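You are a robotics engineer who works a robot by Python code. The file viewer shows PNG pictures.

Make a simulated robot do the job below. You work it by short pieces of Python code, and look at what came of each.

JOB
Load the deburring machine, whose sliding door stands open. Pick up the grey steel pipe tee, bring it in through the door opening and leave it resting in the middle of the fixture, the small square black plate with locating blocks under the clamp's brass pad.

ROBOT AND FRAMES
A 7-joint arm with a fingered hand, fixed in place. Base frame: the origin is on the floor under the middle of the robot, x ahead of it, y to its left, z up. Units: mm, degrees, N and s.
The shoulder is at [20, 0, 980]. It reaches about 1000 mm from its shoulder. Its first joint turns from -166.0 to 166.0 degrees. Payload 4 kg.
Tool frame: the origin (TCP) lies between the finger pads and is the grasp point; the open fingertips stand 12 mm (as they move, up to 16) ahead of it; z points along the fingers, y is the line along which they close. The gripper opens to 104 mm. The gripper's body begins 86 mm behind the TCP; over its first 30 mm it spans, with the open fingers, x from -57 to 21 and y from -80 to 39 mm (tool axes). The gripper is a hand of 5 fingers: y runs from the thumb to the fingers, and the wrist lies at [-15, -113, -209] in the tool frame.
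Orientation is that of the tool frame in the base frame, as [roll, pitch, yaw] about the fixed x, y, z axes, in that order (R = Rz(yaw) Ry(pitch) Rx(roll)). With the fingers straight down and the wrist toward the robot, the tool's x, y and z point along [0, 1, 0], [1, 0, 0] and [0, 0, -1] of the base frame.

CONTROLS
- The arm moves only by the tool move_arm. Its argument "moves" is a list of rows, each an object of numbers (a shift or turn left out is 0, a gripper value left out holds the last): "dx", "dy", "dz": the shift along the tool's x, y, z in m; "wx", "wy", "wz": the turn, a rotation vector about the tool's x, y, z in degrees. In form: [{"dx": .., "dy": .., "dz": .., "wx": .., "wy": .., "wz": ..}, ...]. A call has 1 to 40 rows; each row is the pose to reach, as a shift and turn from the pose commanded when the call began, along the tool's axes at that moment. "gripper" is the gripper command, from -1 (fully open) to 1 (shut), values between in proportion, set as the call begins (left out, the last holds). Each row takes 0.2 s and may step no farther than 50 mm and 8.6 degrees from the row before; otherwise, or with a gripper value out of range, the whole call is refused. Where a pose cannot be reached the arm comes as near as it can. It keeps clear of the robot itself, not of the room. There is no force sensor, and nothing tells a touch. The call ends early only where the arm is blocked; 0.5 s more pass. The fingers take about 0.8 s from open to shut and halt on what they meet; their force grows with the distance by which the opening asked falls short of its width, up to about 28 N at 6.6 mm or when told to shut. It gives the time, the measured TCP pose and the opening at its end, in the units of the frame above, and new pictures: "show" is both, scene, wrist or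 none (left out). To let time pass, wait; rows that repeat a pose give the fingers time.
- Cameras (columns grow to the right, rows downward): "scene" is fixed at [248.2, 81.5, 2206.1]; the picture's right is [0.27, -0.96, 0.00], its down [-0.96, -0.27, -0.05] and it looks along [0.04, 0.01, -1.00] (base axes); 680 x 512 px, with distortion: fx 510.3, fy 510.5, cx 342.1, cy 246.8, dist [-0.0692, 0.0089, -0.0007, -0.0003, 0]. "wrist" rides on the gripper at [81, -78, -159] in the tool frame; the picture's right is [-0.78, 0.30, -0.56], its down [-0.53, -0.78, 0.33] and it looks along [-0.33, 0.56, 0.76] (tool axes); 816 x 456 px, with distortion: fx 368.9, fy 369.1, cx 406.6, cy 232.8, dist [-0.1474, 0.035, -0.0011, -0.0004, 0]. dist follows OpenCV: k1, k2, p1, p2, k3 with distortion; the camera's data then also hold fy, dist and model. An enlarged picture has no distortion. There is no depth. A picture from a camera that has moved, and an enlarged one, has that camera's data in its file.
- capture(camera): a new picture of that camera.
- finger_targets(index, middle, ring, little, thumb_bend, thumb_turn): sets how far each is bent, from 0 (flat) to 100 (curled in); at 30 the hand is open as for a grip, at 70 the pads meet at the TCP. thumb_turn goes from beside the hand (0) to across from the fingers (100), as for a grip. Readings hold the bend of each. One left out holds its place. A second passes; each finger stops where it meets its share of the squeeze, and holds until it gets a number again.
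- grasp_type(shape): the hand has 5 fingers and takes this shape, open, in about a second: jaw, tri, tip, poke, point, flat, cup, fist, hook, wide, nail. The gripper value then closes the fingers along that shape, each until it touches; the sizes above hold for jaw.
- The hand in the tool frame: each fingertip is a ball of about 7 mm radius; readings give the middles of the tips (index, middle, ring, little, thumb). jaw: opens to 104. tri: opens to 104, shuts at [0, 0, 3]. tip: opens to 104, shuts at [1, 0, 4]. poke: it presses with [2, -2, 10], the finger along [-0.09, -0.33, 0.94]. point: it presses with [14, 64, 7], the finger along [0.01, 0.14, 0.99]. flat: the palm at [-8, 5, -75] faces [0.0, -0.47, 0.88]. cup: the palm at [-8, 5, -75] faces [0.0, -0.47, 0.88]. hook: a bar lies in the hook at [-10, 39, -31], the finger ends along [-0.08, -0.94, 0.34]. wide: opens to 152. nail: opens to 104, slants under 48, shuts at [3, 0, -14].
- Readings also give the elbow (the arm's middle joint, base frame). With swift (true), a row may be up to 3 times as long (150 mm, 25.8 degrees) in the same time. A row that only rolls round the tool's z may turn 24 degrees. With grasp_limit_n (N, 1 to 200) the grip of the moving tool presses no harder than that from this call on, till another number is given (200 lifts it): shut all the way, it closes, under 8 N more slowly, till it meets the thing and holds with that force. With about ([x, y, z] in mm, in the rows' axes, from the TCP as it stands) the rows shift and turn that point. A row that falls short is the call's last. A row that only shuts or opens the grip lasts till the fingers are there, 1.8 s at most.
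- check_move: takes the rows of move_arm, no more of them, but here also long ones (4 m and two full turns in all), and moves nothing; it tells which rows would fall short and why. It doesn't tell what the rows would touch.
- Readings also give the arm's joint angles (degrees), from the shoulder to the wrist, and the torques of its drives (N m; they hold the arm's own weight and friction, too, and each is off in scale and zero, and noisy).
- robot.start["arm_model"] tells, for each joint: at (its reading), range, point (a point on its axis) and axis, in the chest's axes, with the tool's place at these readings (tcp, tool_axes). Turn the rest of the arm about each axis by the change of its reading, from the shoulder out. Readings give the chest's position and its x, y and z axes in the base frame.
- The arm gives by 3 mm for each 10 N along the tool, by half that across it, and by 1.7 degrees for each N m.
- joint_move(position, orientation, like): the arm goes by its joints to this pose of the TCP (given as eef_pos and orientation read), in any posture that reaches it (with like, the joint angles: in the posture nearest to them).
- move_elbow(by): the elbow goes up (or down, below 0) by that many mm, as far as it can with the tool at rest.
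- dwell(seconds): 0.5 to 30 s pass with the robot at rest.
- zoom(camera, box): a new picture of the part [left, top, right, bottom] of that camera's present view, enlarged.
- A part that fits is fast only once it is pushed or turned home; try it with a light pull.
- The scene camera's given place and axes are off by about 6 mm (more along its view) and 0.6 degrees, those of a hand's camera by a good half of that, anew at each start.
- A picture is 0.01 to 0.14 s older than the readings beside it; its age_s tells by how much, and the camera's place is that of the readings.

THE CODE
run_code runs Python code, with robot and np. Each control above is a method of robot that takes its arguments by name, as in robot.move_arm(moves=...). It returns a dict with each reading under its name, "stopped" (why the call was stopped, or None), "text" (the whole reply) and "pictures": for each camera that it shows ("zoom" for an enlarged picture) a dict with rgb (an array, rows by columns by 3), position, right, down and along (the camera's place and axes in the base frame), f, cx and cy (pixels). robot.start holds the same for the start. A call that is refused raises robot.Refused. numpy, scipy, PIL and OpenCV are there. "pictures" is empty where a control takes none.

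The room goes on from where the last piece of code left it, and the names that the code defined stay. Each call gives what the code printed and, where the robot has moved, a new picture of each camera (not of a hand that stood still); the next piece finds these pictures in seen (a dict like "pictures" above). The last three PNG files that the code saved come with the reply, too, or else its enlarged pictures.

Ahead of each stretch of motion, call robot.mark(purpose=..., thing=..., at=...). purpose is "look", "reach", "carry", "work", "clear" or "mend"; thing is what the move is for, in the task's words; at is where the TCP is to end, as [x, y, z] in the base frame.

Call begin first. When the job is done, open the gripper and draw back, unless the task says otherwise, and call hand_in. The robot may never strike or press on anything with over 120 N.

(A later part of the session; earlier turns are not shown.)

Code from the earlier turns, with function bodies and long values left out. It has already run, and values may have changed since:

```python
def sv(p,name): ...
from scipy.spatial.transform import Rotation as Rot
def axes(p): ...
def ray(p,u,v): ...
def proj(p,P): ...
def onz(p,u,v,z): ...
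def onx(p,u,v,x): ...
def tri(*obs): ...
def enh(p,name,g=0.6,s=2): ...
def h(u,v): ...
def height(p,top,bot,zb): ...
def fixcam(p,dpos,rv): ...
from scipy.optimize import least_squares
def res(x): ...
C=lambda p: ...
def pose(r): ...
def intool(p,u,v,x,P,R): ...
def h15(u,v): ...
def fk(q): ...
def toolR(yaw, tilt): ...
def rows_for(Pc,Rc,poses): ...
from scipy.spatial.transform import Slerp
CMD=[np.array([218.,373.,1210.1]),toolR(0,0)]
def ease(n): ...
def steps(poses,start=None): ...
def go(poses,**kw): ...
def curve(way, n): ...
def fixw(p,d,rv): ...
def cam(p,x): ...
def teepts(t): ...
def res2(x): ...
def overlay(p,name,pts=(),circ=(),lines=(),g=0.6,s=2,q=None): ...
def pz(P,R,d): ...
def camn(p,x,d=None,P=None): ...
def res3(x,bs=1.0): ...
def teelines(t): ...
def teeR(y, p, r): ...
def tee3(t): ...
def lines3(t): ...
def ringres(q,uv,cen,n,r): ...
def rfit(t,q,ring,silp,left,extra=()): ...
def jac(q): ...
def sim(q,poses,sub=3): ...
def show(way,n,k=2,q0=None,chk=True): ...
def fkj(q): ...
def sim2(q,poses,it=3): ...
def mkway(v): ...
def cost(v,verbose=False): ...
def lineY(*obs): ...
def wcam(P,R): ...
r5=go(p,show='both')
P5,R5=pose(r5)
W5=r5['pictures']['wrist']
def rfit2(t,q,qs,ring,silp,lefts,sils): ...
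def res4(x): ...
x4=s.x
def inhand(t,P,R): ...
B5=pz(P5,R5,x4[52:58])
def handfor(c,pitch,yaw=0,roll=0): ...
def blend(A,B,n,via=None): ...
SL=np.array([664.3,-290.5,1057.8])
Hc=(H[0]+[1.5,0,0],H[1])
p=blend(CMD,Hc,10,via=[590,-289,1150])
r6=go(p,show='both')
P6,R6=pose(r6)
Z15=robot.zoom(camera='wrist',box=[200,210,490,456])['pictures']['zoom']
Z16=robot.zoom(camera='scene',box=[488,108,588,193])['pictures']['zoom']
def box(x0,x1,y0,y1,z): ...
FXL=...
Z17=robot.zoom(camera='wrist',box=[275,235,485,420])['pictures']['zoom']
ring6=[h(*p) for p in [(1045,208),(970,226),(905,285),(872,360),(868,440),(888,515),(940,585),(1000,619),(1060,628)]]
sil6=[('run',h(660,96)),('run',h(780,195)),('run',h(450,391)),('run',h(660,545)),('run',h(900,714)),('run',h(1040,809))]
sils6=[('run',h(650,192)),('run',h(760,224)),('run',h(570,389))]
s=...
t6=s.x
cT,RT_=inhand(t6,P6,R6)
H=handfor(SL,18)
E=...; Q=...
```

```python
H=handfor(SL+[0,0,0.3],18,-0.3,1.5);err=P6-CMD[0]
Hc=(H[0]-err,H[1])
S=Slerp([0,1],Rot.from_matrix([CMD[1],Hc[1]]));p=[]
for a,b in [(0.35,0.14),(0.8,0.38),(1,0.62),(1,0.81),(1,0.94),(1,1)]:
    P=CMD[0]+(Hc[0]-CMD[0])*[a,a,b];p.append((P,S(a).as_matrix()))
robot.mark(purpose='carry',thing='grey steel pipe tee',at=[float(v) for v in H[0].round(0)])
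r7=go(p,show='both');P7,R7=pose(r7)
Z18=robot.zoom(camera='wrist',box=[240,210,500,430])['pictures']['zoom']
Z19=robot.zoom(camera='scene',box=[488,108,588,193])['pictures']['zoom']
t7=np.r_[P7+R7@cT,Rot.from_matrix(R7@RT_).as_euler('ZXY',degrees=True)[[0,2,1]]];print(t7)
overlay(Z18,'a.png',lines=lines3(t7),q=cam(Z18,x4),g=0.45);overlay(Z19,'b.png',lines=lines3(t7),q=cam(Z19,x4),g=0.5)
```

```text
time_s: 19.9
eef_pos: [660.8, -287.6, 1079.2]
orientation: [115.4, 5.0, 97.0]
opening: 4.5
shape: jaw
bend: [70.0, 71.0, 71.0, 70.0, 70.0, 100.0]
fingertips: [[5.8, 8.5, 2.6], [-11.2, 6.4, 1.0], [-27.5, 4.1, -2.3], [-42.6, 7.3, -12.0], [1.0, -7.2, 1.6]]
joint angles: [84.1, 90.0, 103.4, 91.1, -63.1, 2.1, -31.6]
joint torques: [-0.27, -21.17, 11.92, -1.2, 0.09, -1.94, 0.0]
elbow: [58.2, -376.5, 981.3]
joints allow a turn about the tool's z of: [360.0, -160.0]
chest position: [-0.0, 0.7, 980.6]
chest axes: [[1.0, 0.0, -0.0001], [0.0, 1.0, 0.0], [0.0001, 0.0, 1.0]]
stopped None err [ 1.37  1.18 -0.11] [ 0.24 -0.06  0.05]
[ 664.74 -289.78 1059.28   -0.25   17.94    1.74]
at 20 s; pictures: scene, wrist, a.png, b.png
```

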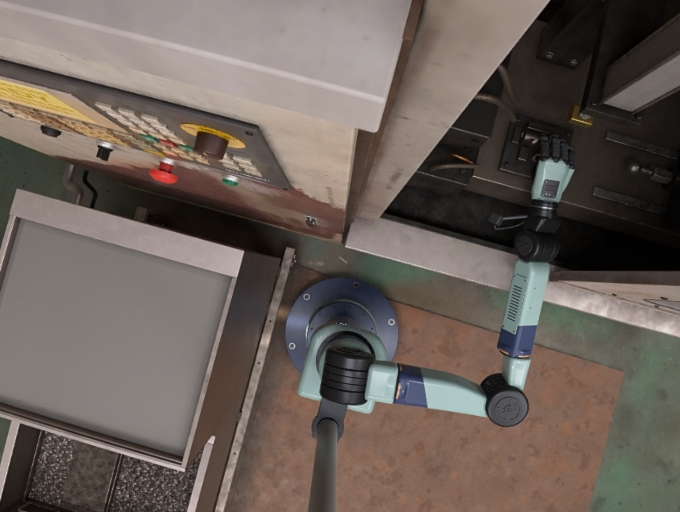

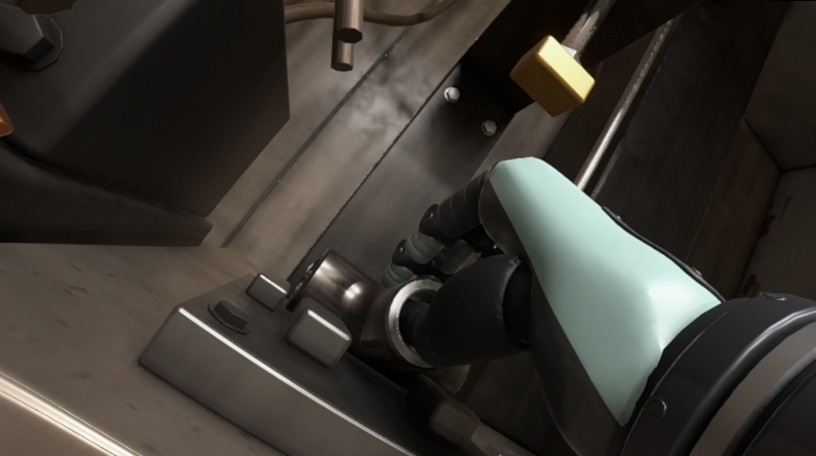

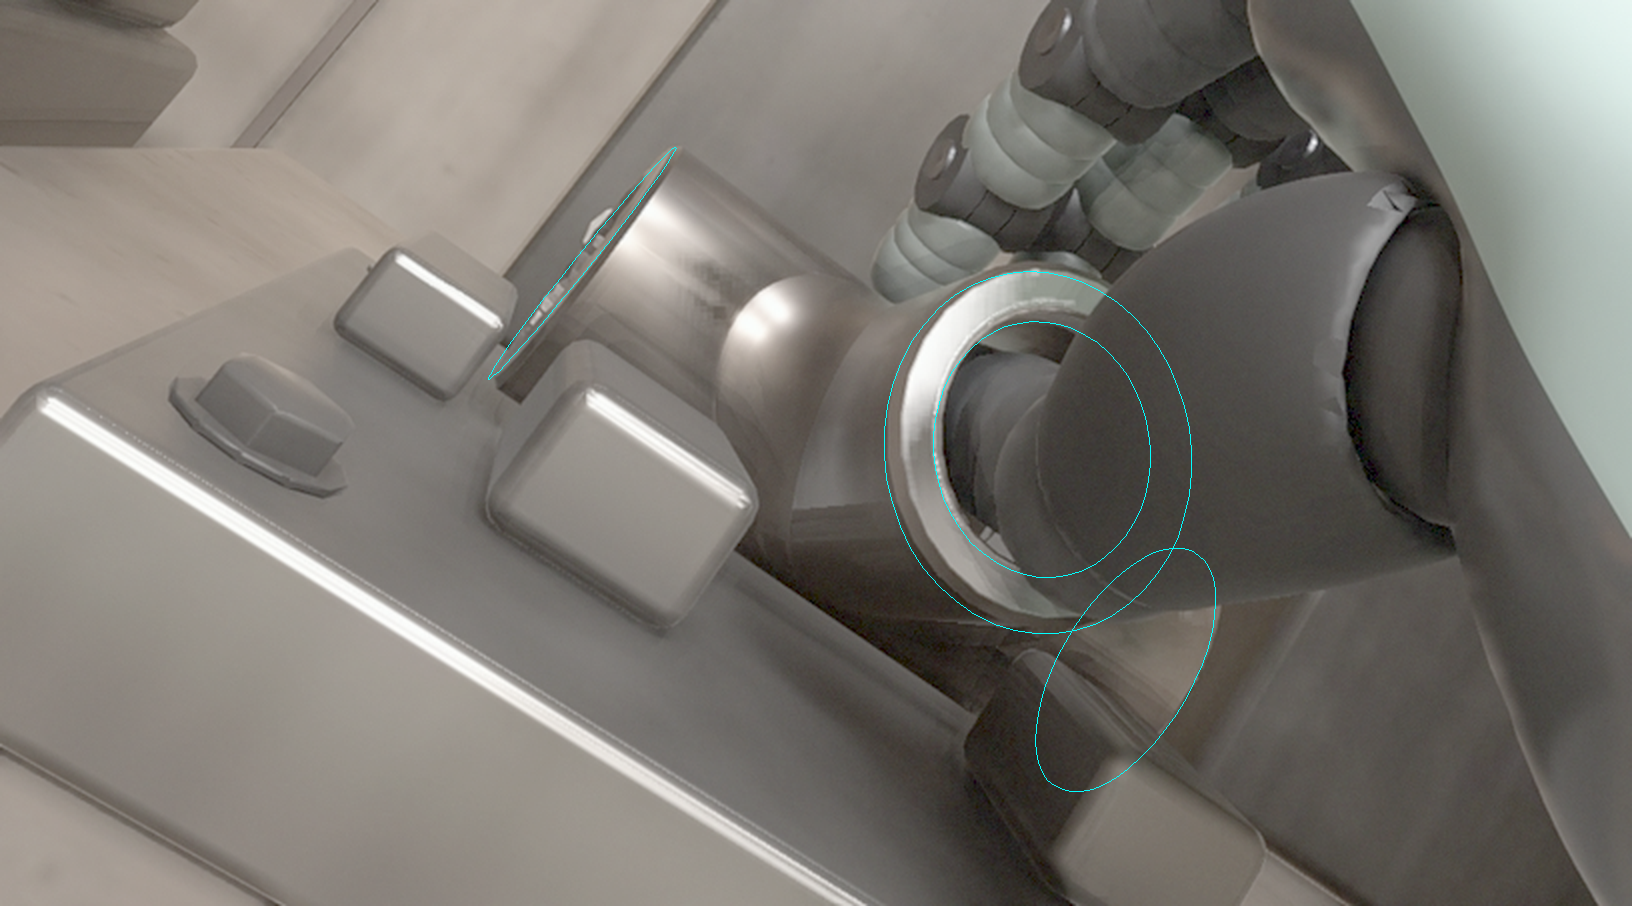

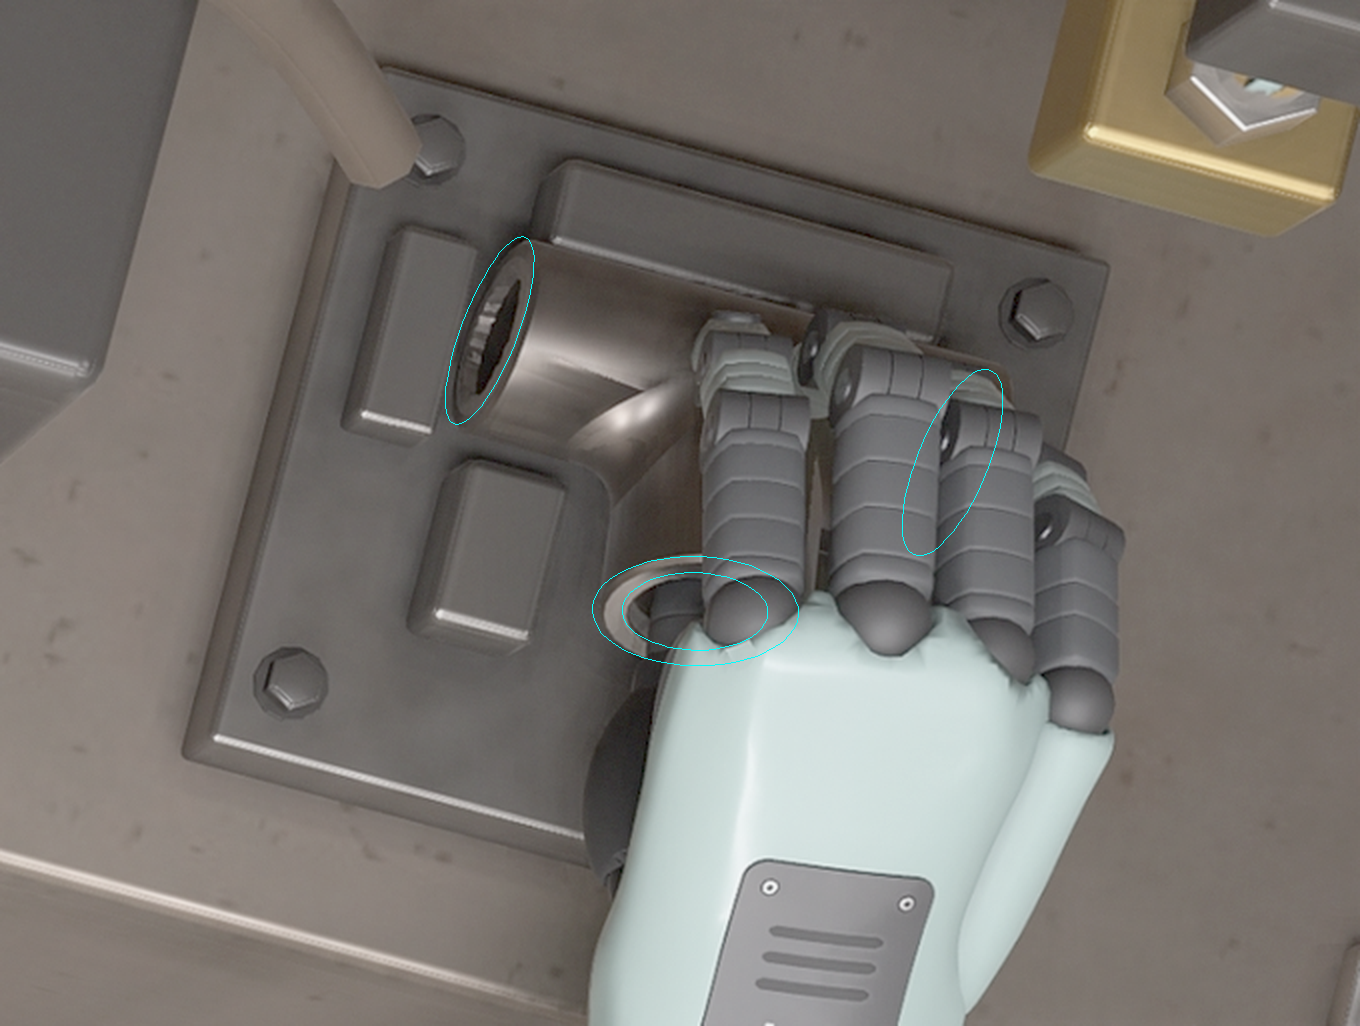

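```python
robot.mark(purpose='clear',thing='grey steel pipe tee',at=[658,-288,1068])
r=robot.finger_targets(index=35,middle=35,ring=35,little=35);print(r['text'])
p=[(CMD[0]+np.array(d),CMD[1]) for d in [(-0.5,-0.2,-3),(-1.5,-0.4,-7),(-3,-0.5,-10),(-4,-0.5,-11.5)]]
r8=go(p,show='both');P8,R8=pose(r8)
Z20=robot.zoom(camera='wrist',box=[240,190,520,430])['pictures']['zoom']
Z21=robot.zoom(camera='scene',box=[488,108,588,193])['pictures']['zoom']
tf=np.r_[SL,0,0,0]
overlay(Z20,'a.png',lines=lines3(tf),q=cam(Z20,x4),g=0.45);overlay(Z21,'b.png',lines=lines3(tf),q=cam(Z21,x4),g=0.5)
print([P8+R8@np.array(t) for t in r8['fingertips']])
```

```text
time_s: 21.3
eef_pos: [659.0, -288.2, 1078.2]
orientation: [115.4, 5.0, 97.0]
opening: 47.7
shape: fingers
bend: [36.0, 37.0, 37.0, 40.0, 69.0, 100.0]
fingertips: [[5.5, 52.4, 2.7], [-10.5, 50.1, 3.0], [-25.3, 51.0, 0.9], [-42.1, 49.6, -14.9], [1.4, -9.5, 3.6]]
joint angles: [84.1, 90.0, 103.3, 91.1, -63.0, 2.1, -31.6]
joint torques: [-0.07, -21.47, 10.71, -0.57, 0.06, -1.85, -0.04]
elbow: [58.2, -376.5, 981.3]
chest position: [-0.1, 0.7, 980.6]
chest axes: [[1.0, 0.0, 0.0], [0.0, 1.0, 0.0], [0.0, 0.0, 1.0]]
time_s: 22.7
eef_pos: [655.2, -289.2, 1067.8]
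orientation: [115.4, 5.0, 97.0]
opening: 46.2
shape: fingers
bend: [35.0, 35.0, 35.0, 36.0, 71.0, 100.0]
fingertips: [[6.3, 53.2, 4.1], [-11.6, 52.6, 3.7], [-27.4, 52.7, 0.4], [-42.3, 51.4, -16.3], [1.1, -8.6, 2.6]]
joint angles: [84.9, 91.6, 103.1, 92.2, -63.6, 1.9, -32.4]
joint torques: [-0.08, -20.08, 10.0, -0.43, 0.08, -1.16, -0.02]
elbow: [53.0, -377.8, 967.9]
joints allow a turn about the tool's z of: [360.0, -160.0]
chest position: [-0.1, 0.7, 980.6]
chest axes: [[1.0, 0.0, 0.0], [0.0, 1.0, 0.0], [0.0, 0.0, 1.0]]
stopped None err [-0.23  0.08 -0.01] [ 0.24 -0.06  0.05]
[array([ 680.27, -275.73, 1113.37]), array([ 681.83, -293.54, 1114.56]), array([ 680.82, -309.39, 1117.44]), array([ 667.04, -325.51, 1124.71]), array([ 653.83, -289.04, 1058.85])]
at 23 s; pictures: scene, wrist, a.png, b.png
```

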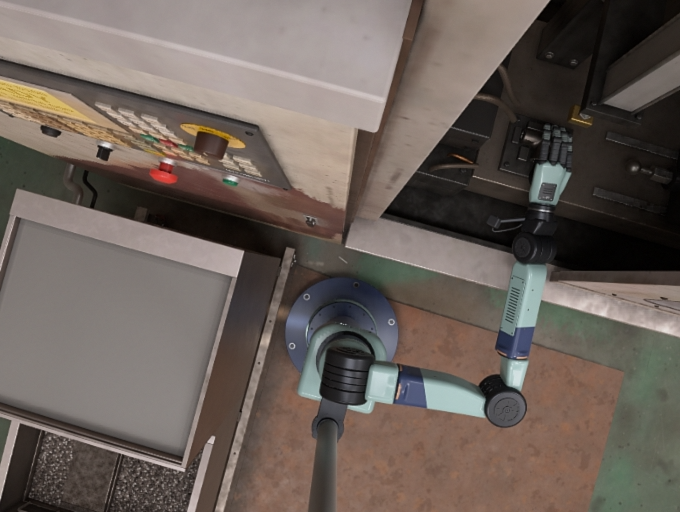

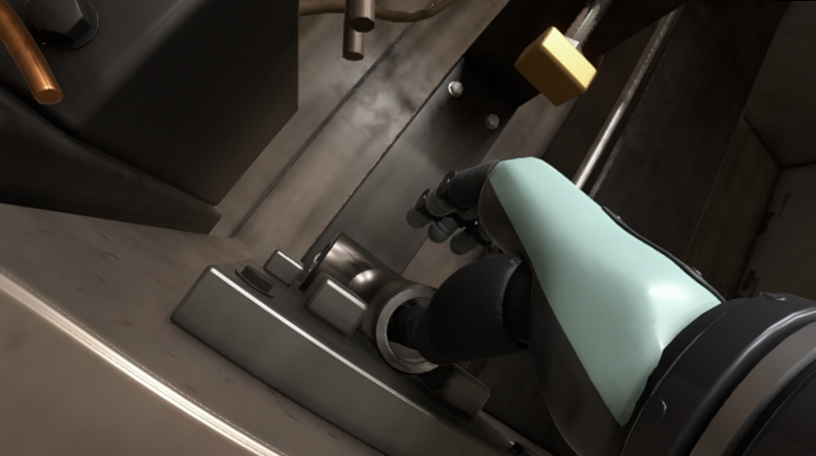

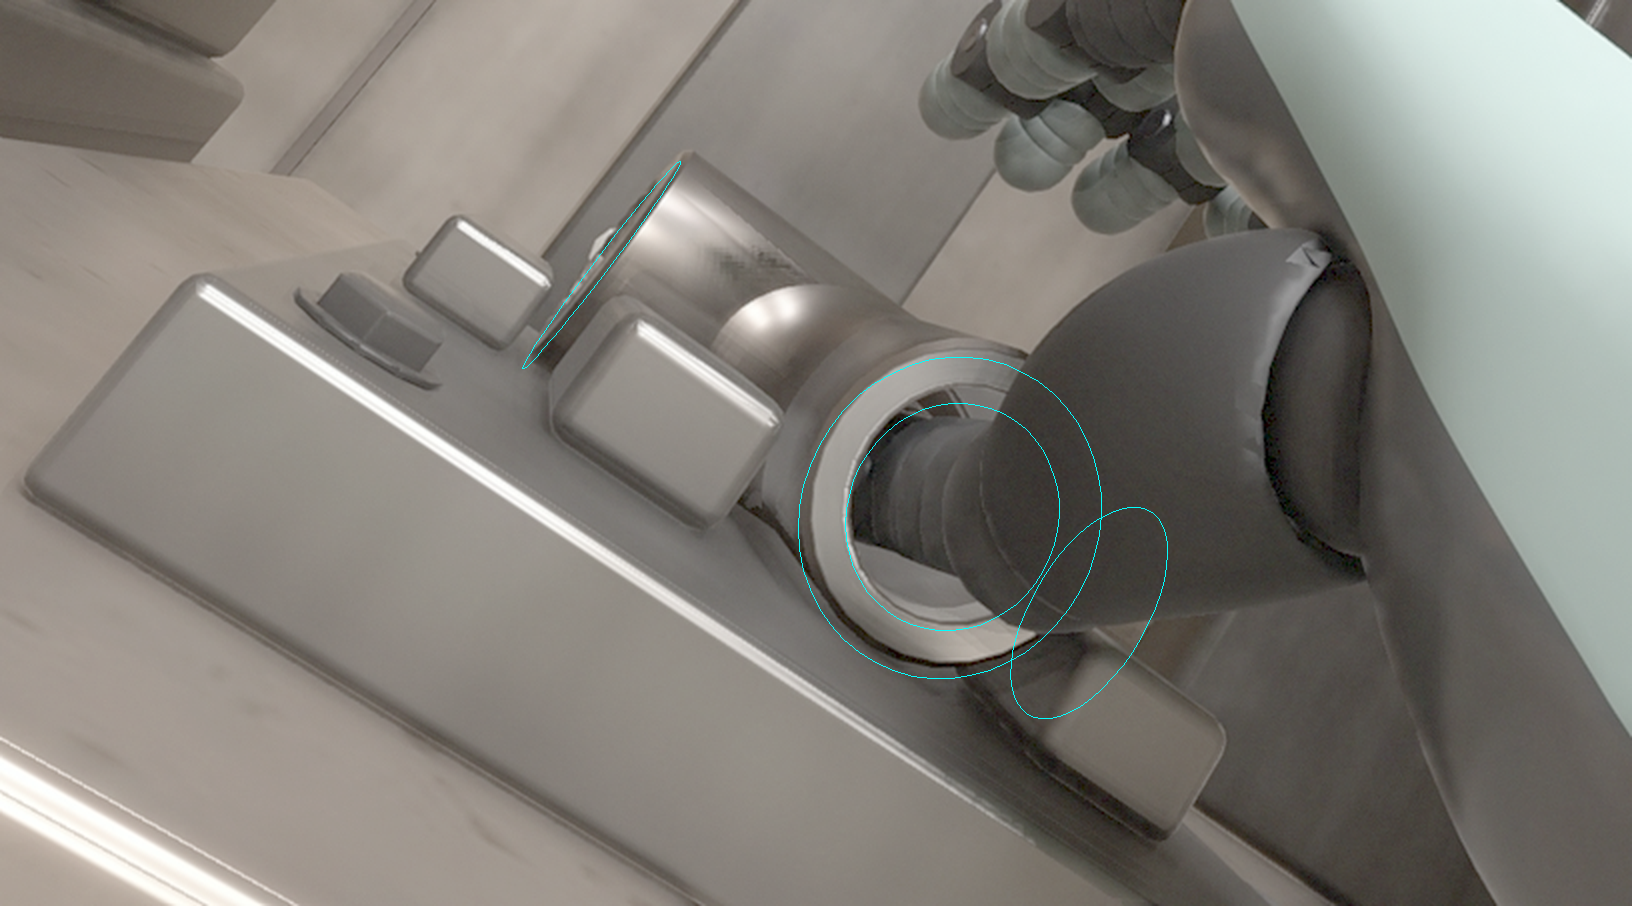

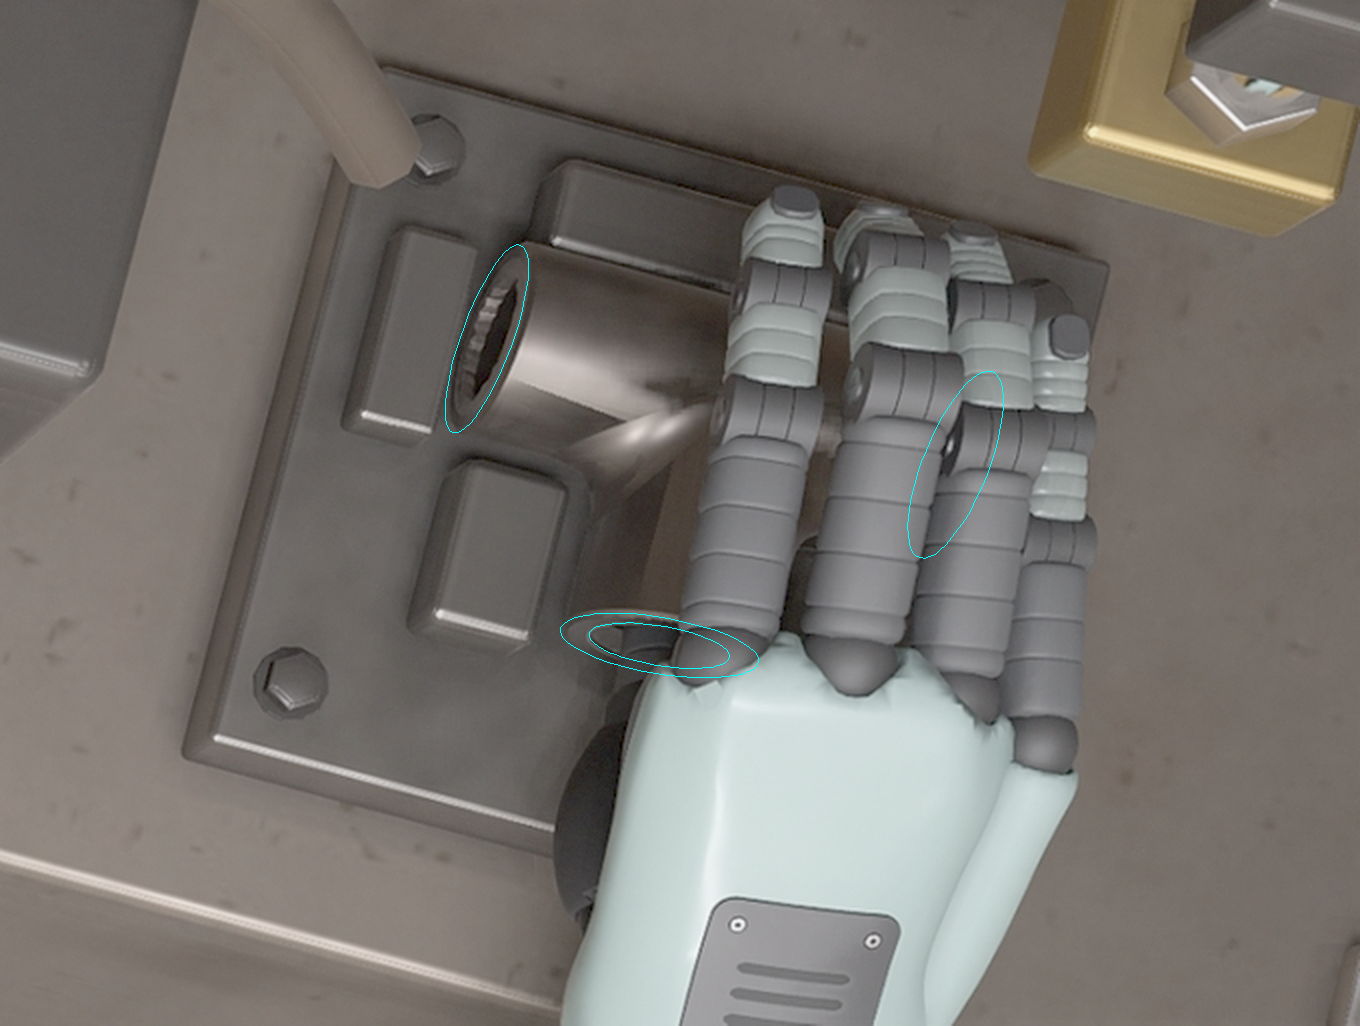

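```python
robot.mark(purpose='clear',thing='grey steel pipe tee',at=[595,-289,1069])
p=[(CMD[0]+np.array([-d,0,z]),CMD[1]) for d,z in [(4,0.3),(12,0.7),(23,1),(36,1),(50,1),(60,1)]]
r9=go(p,show='both');P9,R9=pose(r9)
Z22=robot.zoom(camera='wrist',box=[260,170,540,410])['pictures']['zoom']
Z23=robot.zoom(camera='scene',box=[488,108,588,193])['pictures']['zoom']
overlay(Z22,'a.png',lines=lines3(tf),q=cam(Z22,x4),g=0.45);overlay(Z23,'b.png',lines=lines3(tf),q=cam(Z23,x4),g=0.5)
```

```text
time_s: 24.3
eef_pos: [595.4, -289.4, 1067.7]
orientation: [115.5, 5.0, 96.9]
opening: 45.5
shape: fingers
bend: [35.0, 35.0, 35.0, 36.0, 71.0, 100.0]
fingertips: [[5.3, 52.8, 3.5], [-11.6, 52.6, 3.7], [-27.4, 52.7, 0.4], [-42.3, 51.4, -16.3], [1.1, -8.6, 2.6]]
joint angles: [93.9, 91.5, 103.1, 101.0, -62.3, 1.9, -31.6]
joint torques: [0.02, -17.97, 9.88, -0.73, -0.02, -1.19, -0.1]
elbow: [-3.8, -380.3, 970.9]
joints allow a turn about the tool's z of: [360.0, -170.0]
chest position: [-0.1, 0.7, 980.6]
chest axes: [[1.0, 0.0, 0.0], [0.0, 1.0, 0.0], [0.0, 0.0, 1.0]]
stopped None err [-0.03 -0.12 -1.11] [ 0.23  0.04 -0.06]
at 24 s; pictures: scene, wrist, a.png, b.png
```

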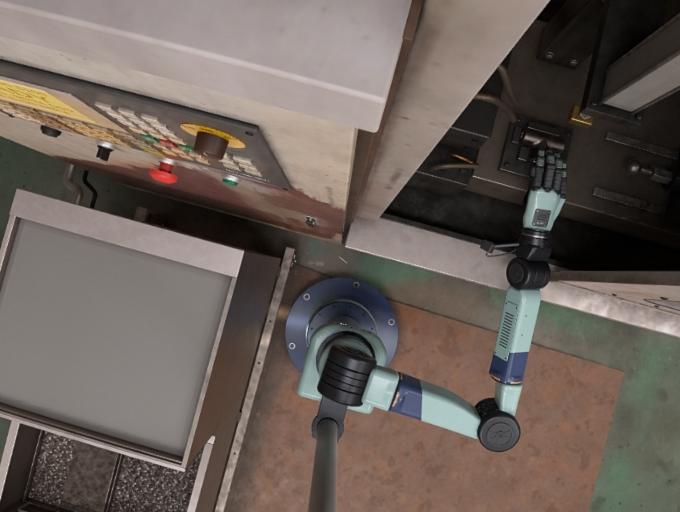

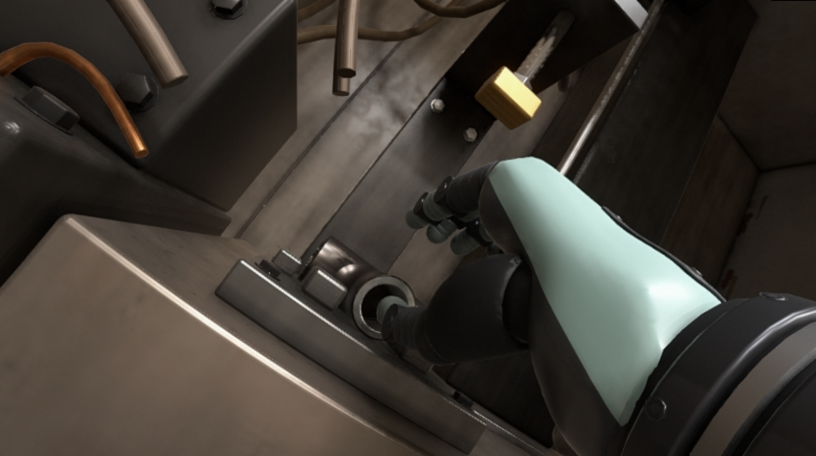

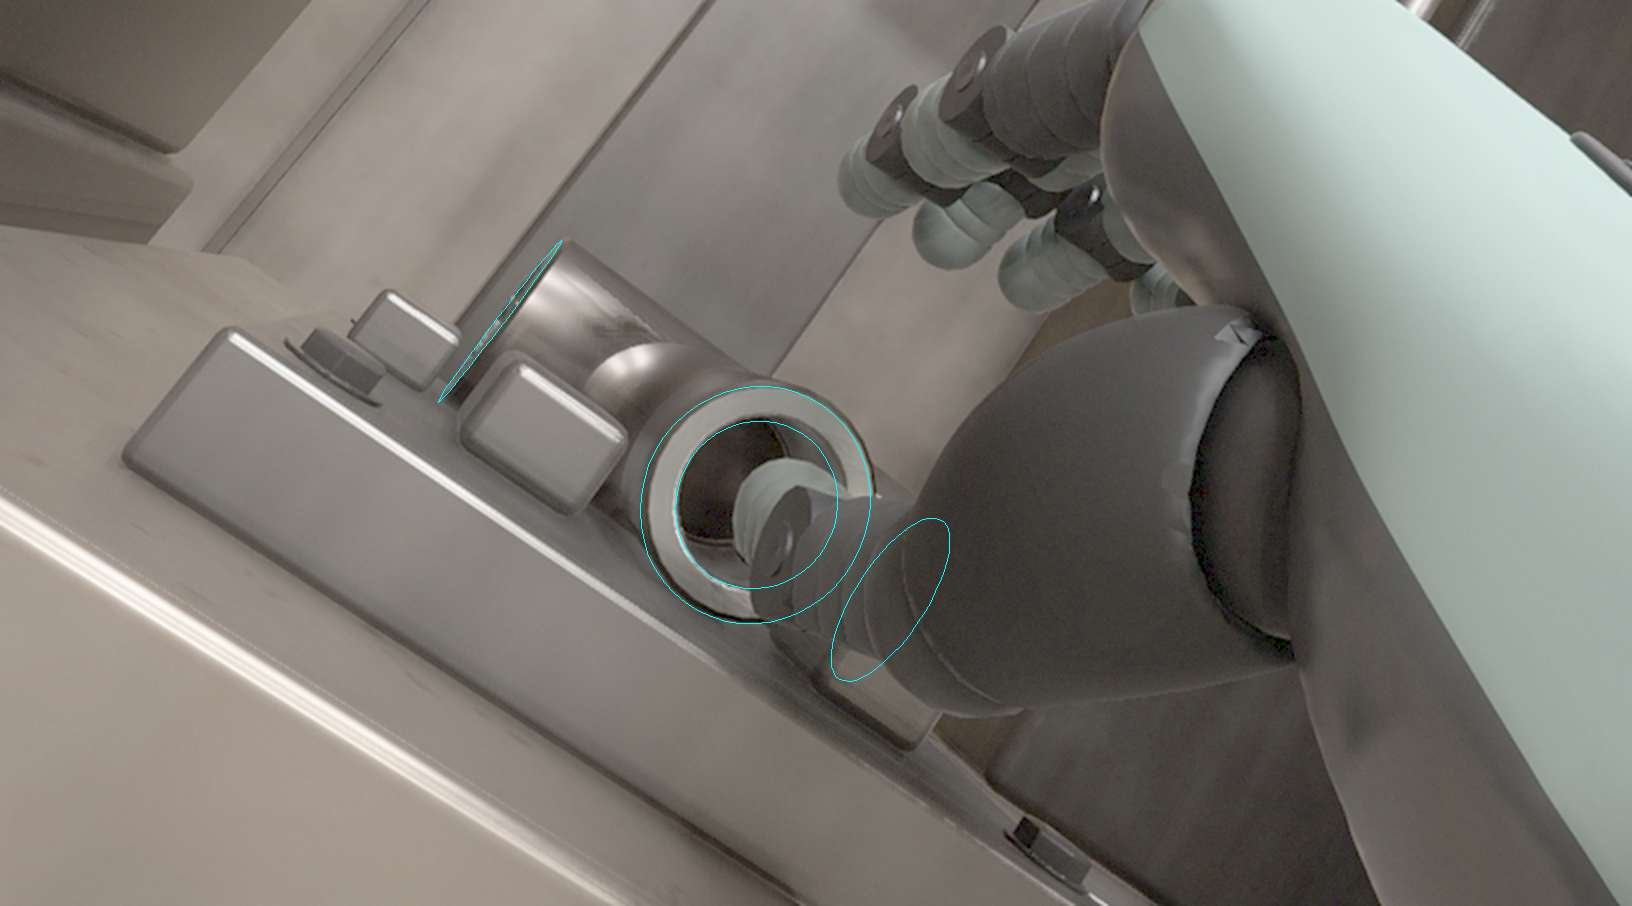

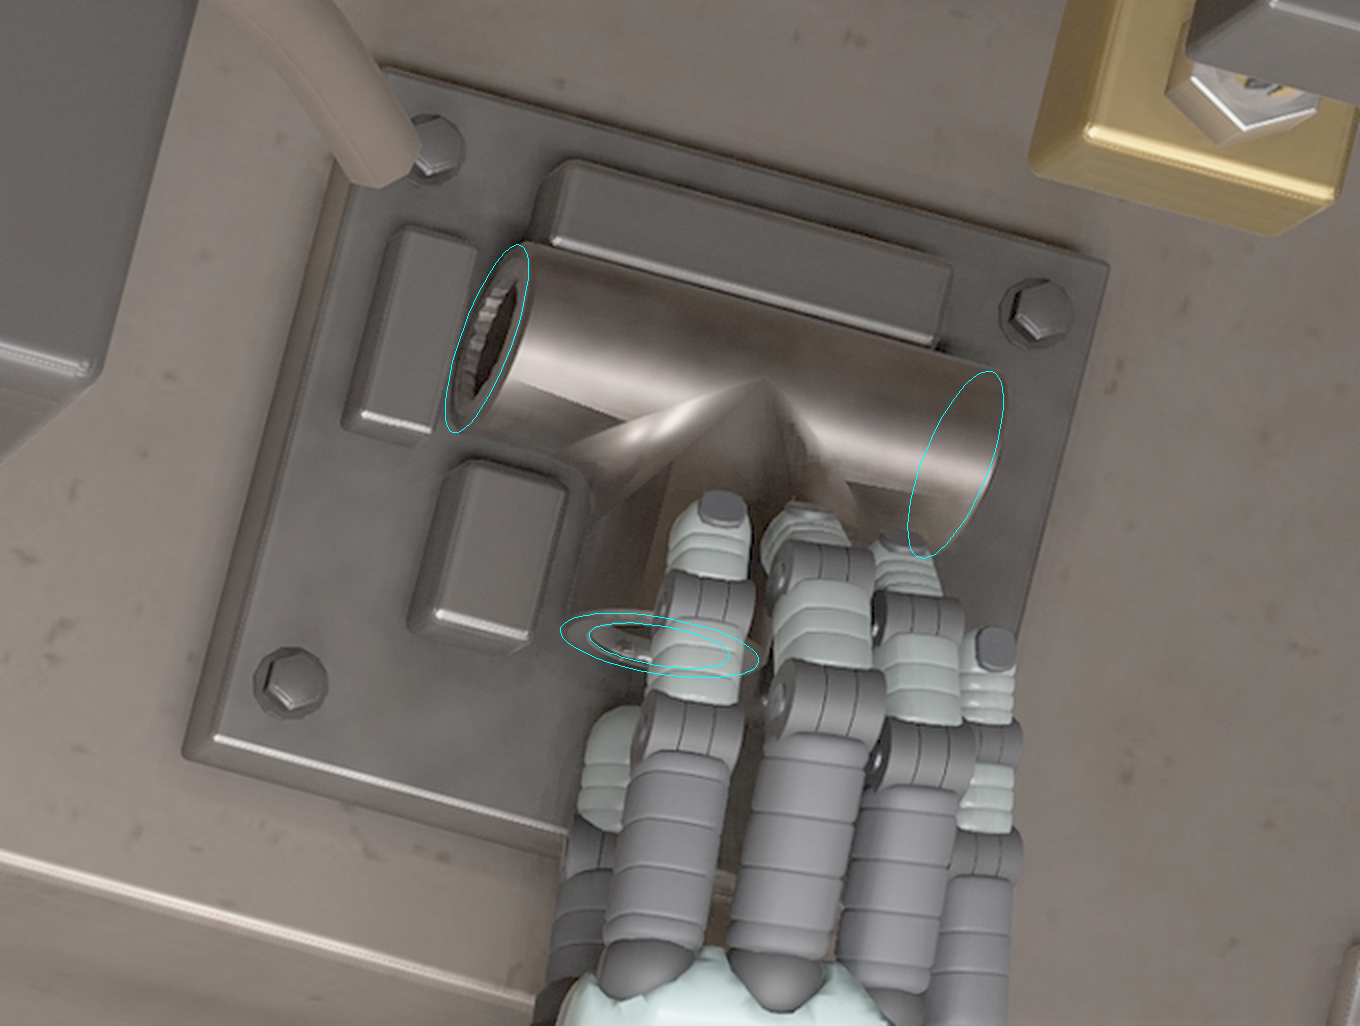

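```python
A=(np.array([520.,-289,1100]),CMD[1]);Bp=(np.array([285.,-290,1165]),toolR(7,48))
pa=blend(CMD,A,4);pb=blend(A,Bp,9)
print(steps(pa+pb));Q,E=sim2(r9['joint angles'],pa+pb)
for i in (3,7,12): print(Q[i].round(0),E[i,3].round(0),E[i,5].round(0))
ck=robot.check_move(moves=rows_for(CMD[0],CMD[1],pa+pb))['text'];print(ck[:200])
assert ck.startswith('every row') and np.hypot(E[:,3,0]+195,E[:,3,1]).min()>170 and E[:,3,2].min()>850
robot.mark(purpose='clear',thing='grey steel pipe tee',at=[285,-290,1165])
ra=go(pa);assert not ra['stopped']
rb=go(pb,gripper=-1,show='both')
Z24=robot.zoom(camera='scene',box=[488,108,588,193])['pictures']['zoom']
u,v=proj(rb['pictures']['wrist'],SL)[0];print(u,v)
Z25=robot.zoom(camera='wrist',box=[int(u-90),int(v-60),int(u+90),int(min(456,v+60))])['pictures']['zoom']
enh(Z24,'a.png',0.5);enh(Z25,'b.png',0.55,1.5)
```

```text
(np.float64(33.8), np.float64(2.4))
[105.  91. 108. 109. -60.   6. -29.] [ -76. -368.  977.] [ 286. -334. 1089.]
[119.  87. 117. 115. -52.  20. -24.] [-165. -331.  998.] [ 185. -333. 1146.]
[134.  87. 132. 114. -40.  44. -22.] [-245. -272.  998.] [  57. -333. 1221.]
every row is in reach
fingertips at the last pose, as now bent (base frame): [[322.0, -280.0, 1201.0], [324.0, -296.0, 1201.0], [324.0, -313.0, 1203.0], [312.0, -329.0, 1213.0], [282.0, -289.0, 1156.0
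time_s: 25.5
eef_pos: [520.4, -289.9, 1099.2]
orientation: [115.5, 5.0, 97.0]
opening: 45.5
shape: fingers
bend: [35.0, 35.0, 35.0, 36.0, 71.0, 100.0]
fingertips: [[5.3, 52.8, 3.5], [-11.6, 52.6, 3.7], [-27.4, 52.7, 0.4], [-42.3, 51.4, -16.3], [1.1, -8.6, 2.6]]
joint angles: [104.6, 90.5, 107.9, 109.1, -59.1, 6.2, -29.8]
joint torques: [0.11, -16.81, 9.2, -1.77, 0.19, -1.25, -0.1]
elbow: [-77.0, -368.4, 977.9]
joints allow a turn about the tool's z of: [100.0, -170.0]
chest position: [-0.1, 0.7, 980.6]
chest axes: [[1.0, 0.0, 0.0], [0.0, 1.0, 0.0], [0.0, 0.0, 1.0]]
stopped None err [ 0.4 -0.9 -0.8] [0.23 0.04 0.04]
time_s: 28.0
eef_pos: [286.3, -292.5, 1163.4]
orientation: [131.9, 0.0, 96.9]
opening: 96.6
shape: jaw
bend: [32.0, 30.0, 30.0, 34.0, 33.0, 97.0]
fingertips: [[6.3, 57.8, 3.4], [-10.8, 58.7, 4.7], [-26.7, 59.3, -0.1], [-42.4, 54.3, -16.1], [0.5, -58.5, 1.3]]
joint angles: [133.8, 87.8, 131.5, 114.1, -41.2, 44.5, -21.3]
joint torques: [0.5, -15.38, 7.17, -3.89, 0.41, -1.33, 0.01]
elbow: [-242.4, -273.7, 996.3]
joints allow a turn about the tool's z of: [30.0, -160.0]
chest position: [-0.1, 0.7, 980.6]
chest axes: [[1.0, 0.0, 0.0], [0.0, 1.0, 0.0], [0.0, 0.0, 1.0]]
stopped None err [ 1.3 -2.5 -1.6] [ 0.01 -0.1  -0.1 ]
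333.11854624972 260.07894903580916
at 28 s; pictures: scene, wrist, a.png, b.png
```

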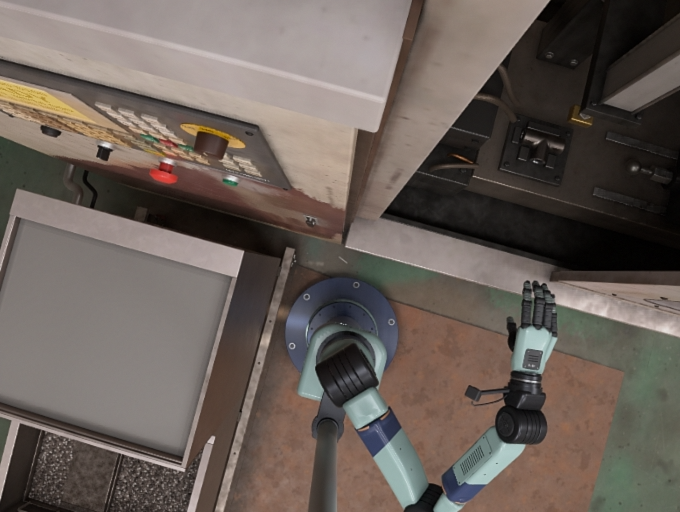

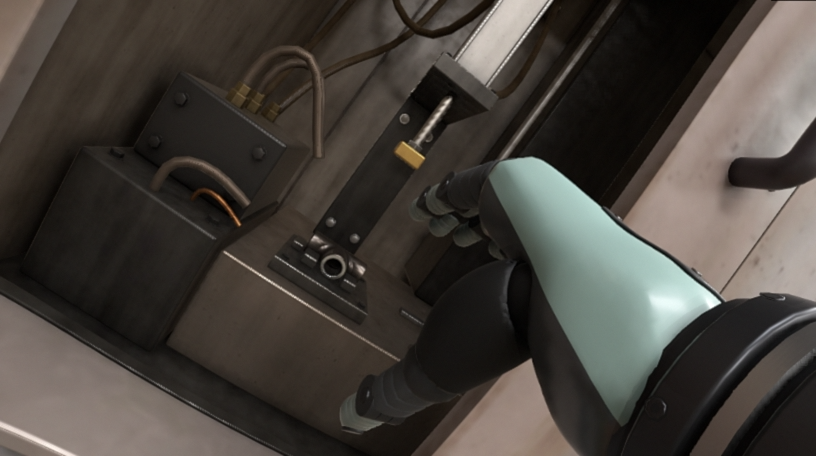

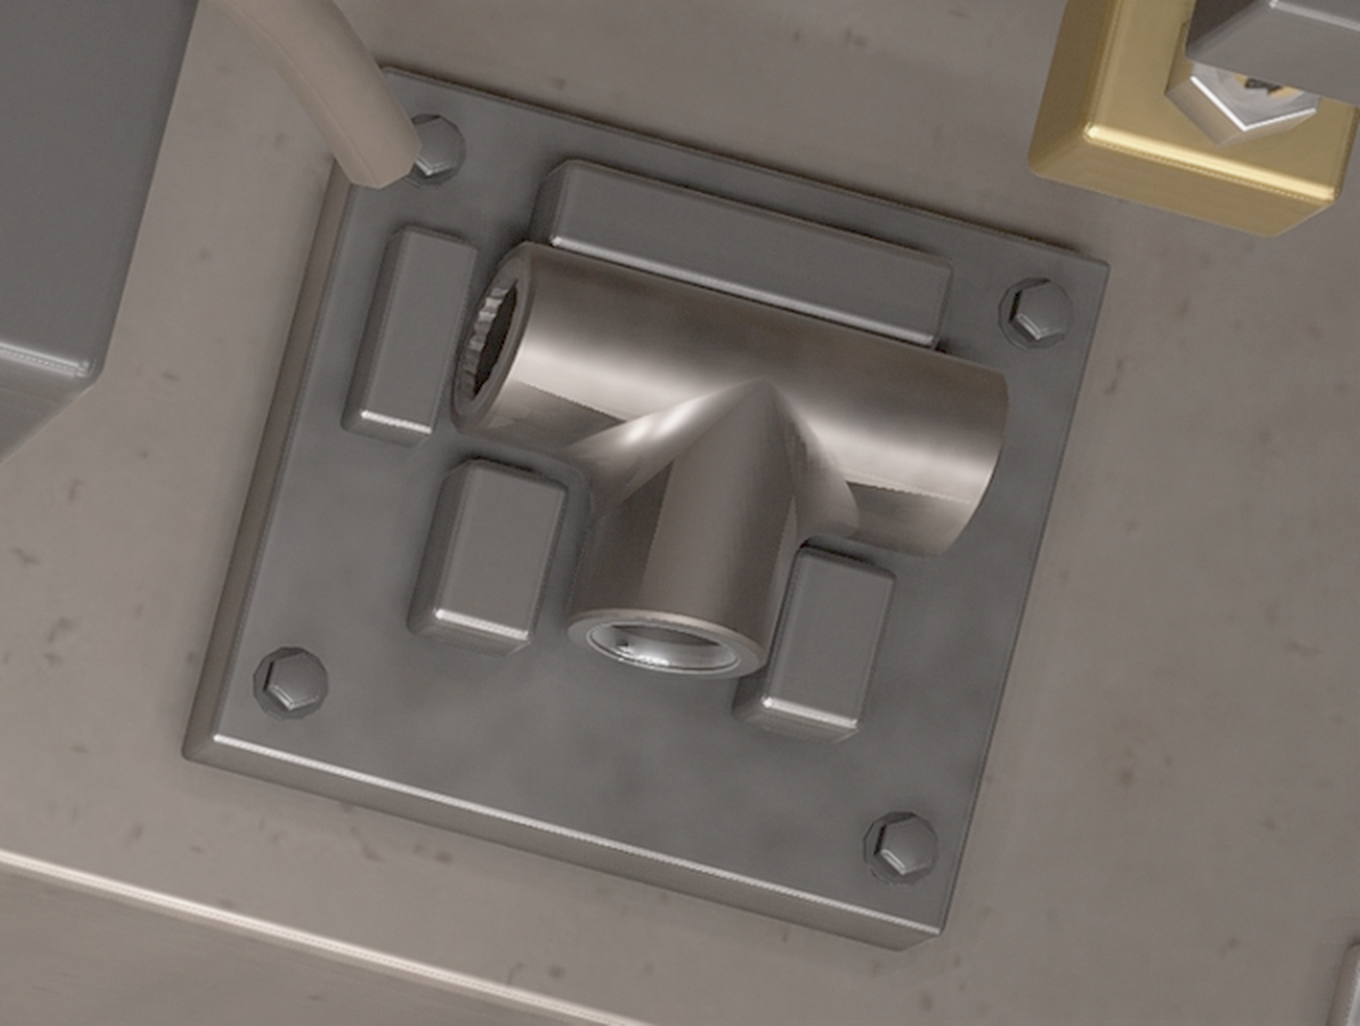

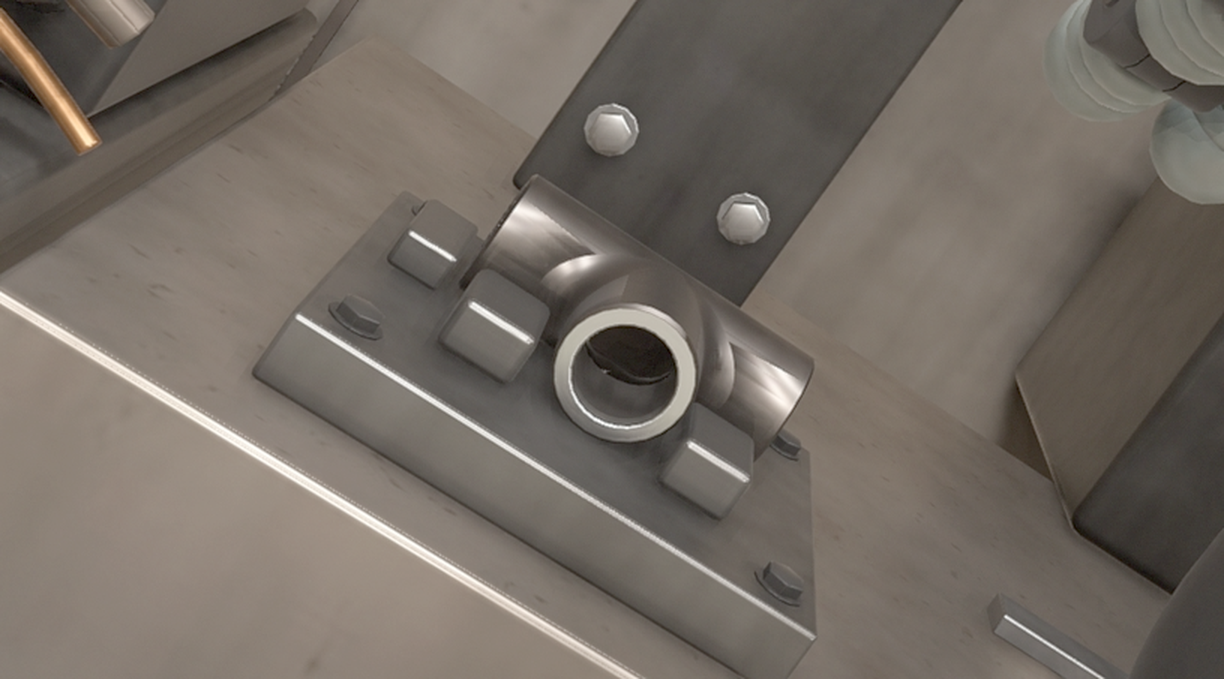

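Request:
hand_in()

```text
Handed in.
```

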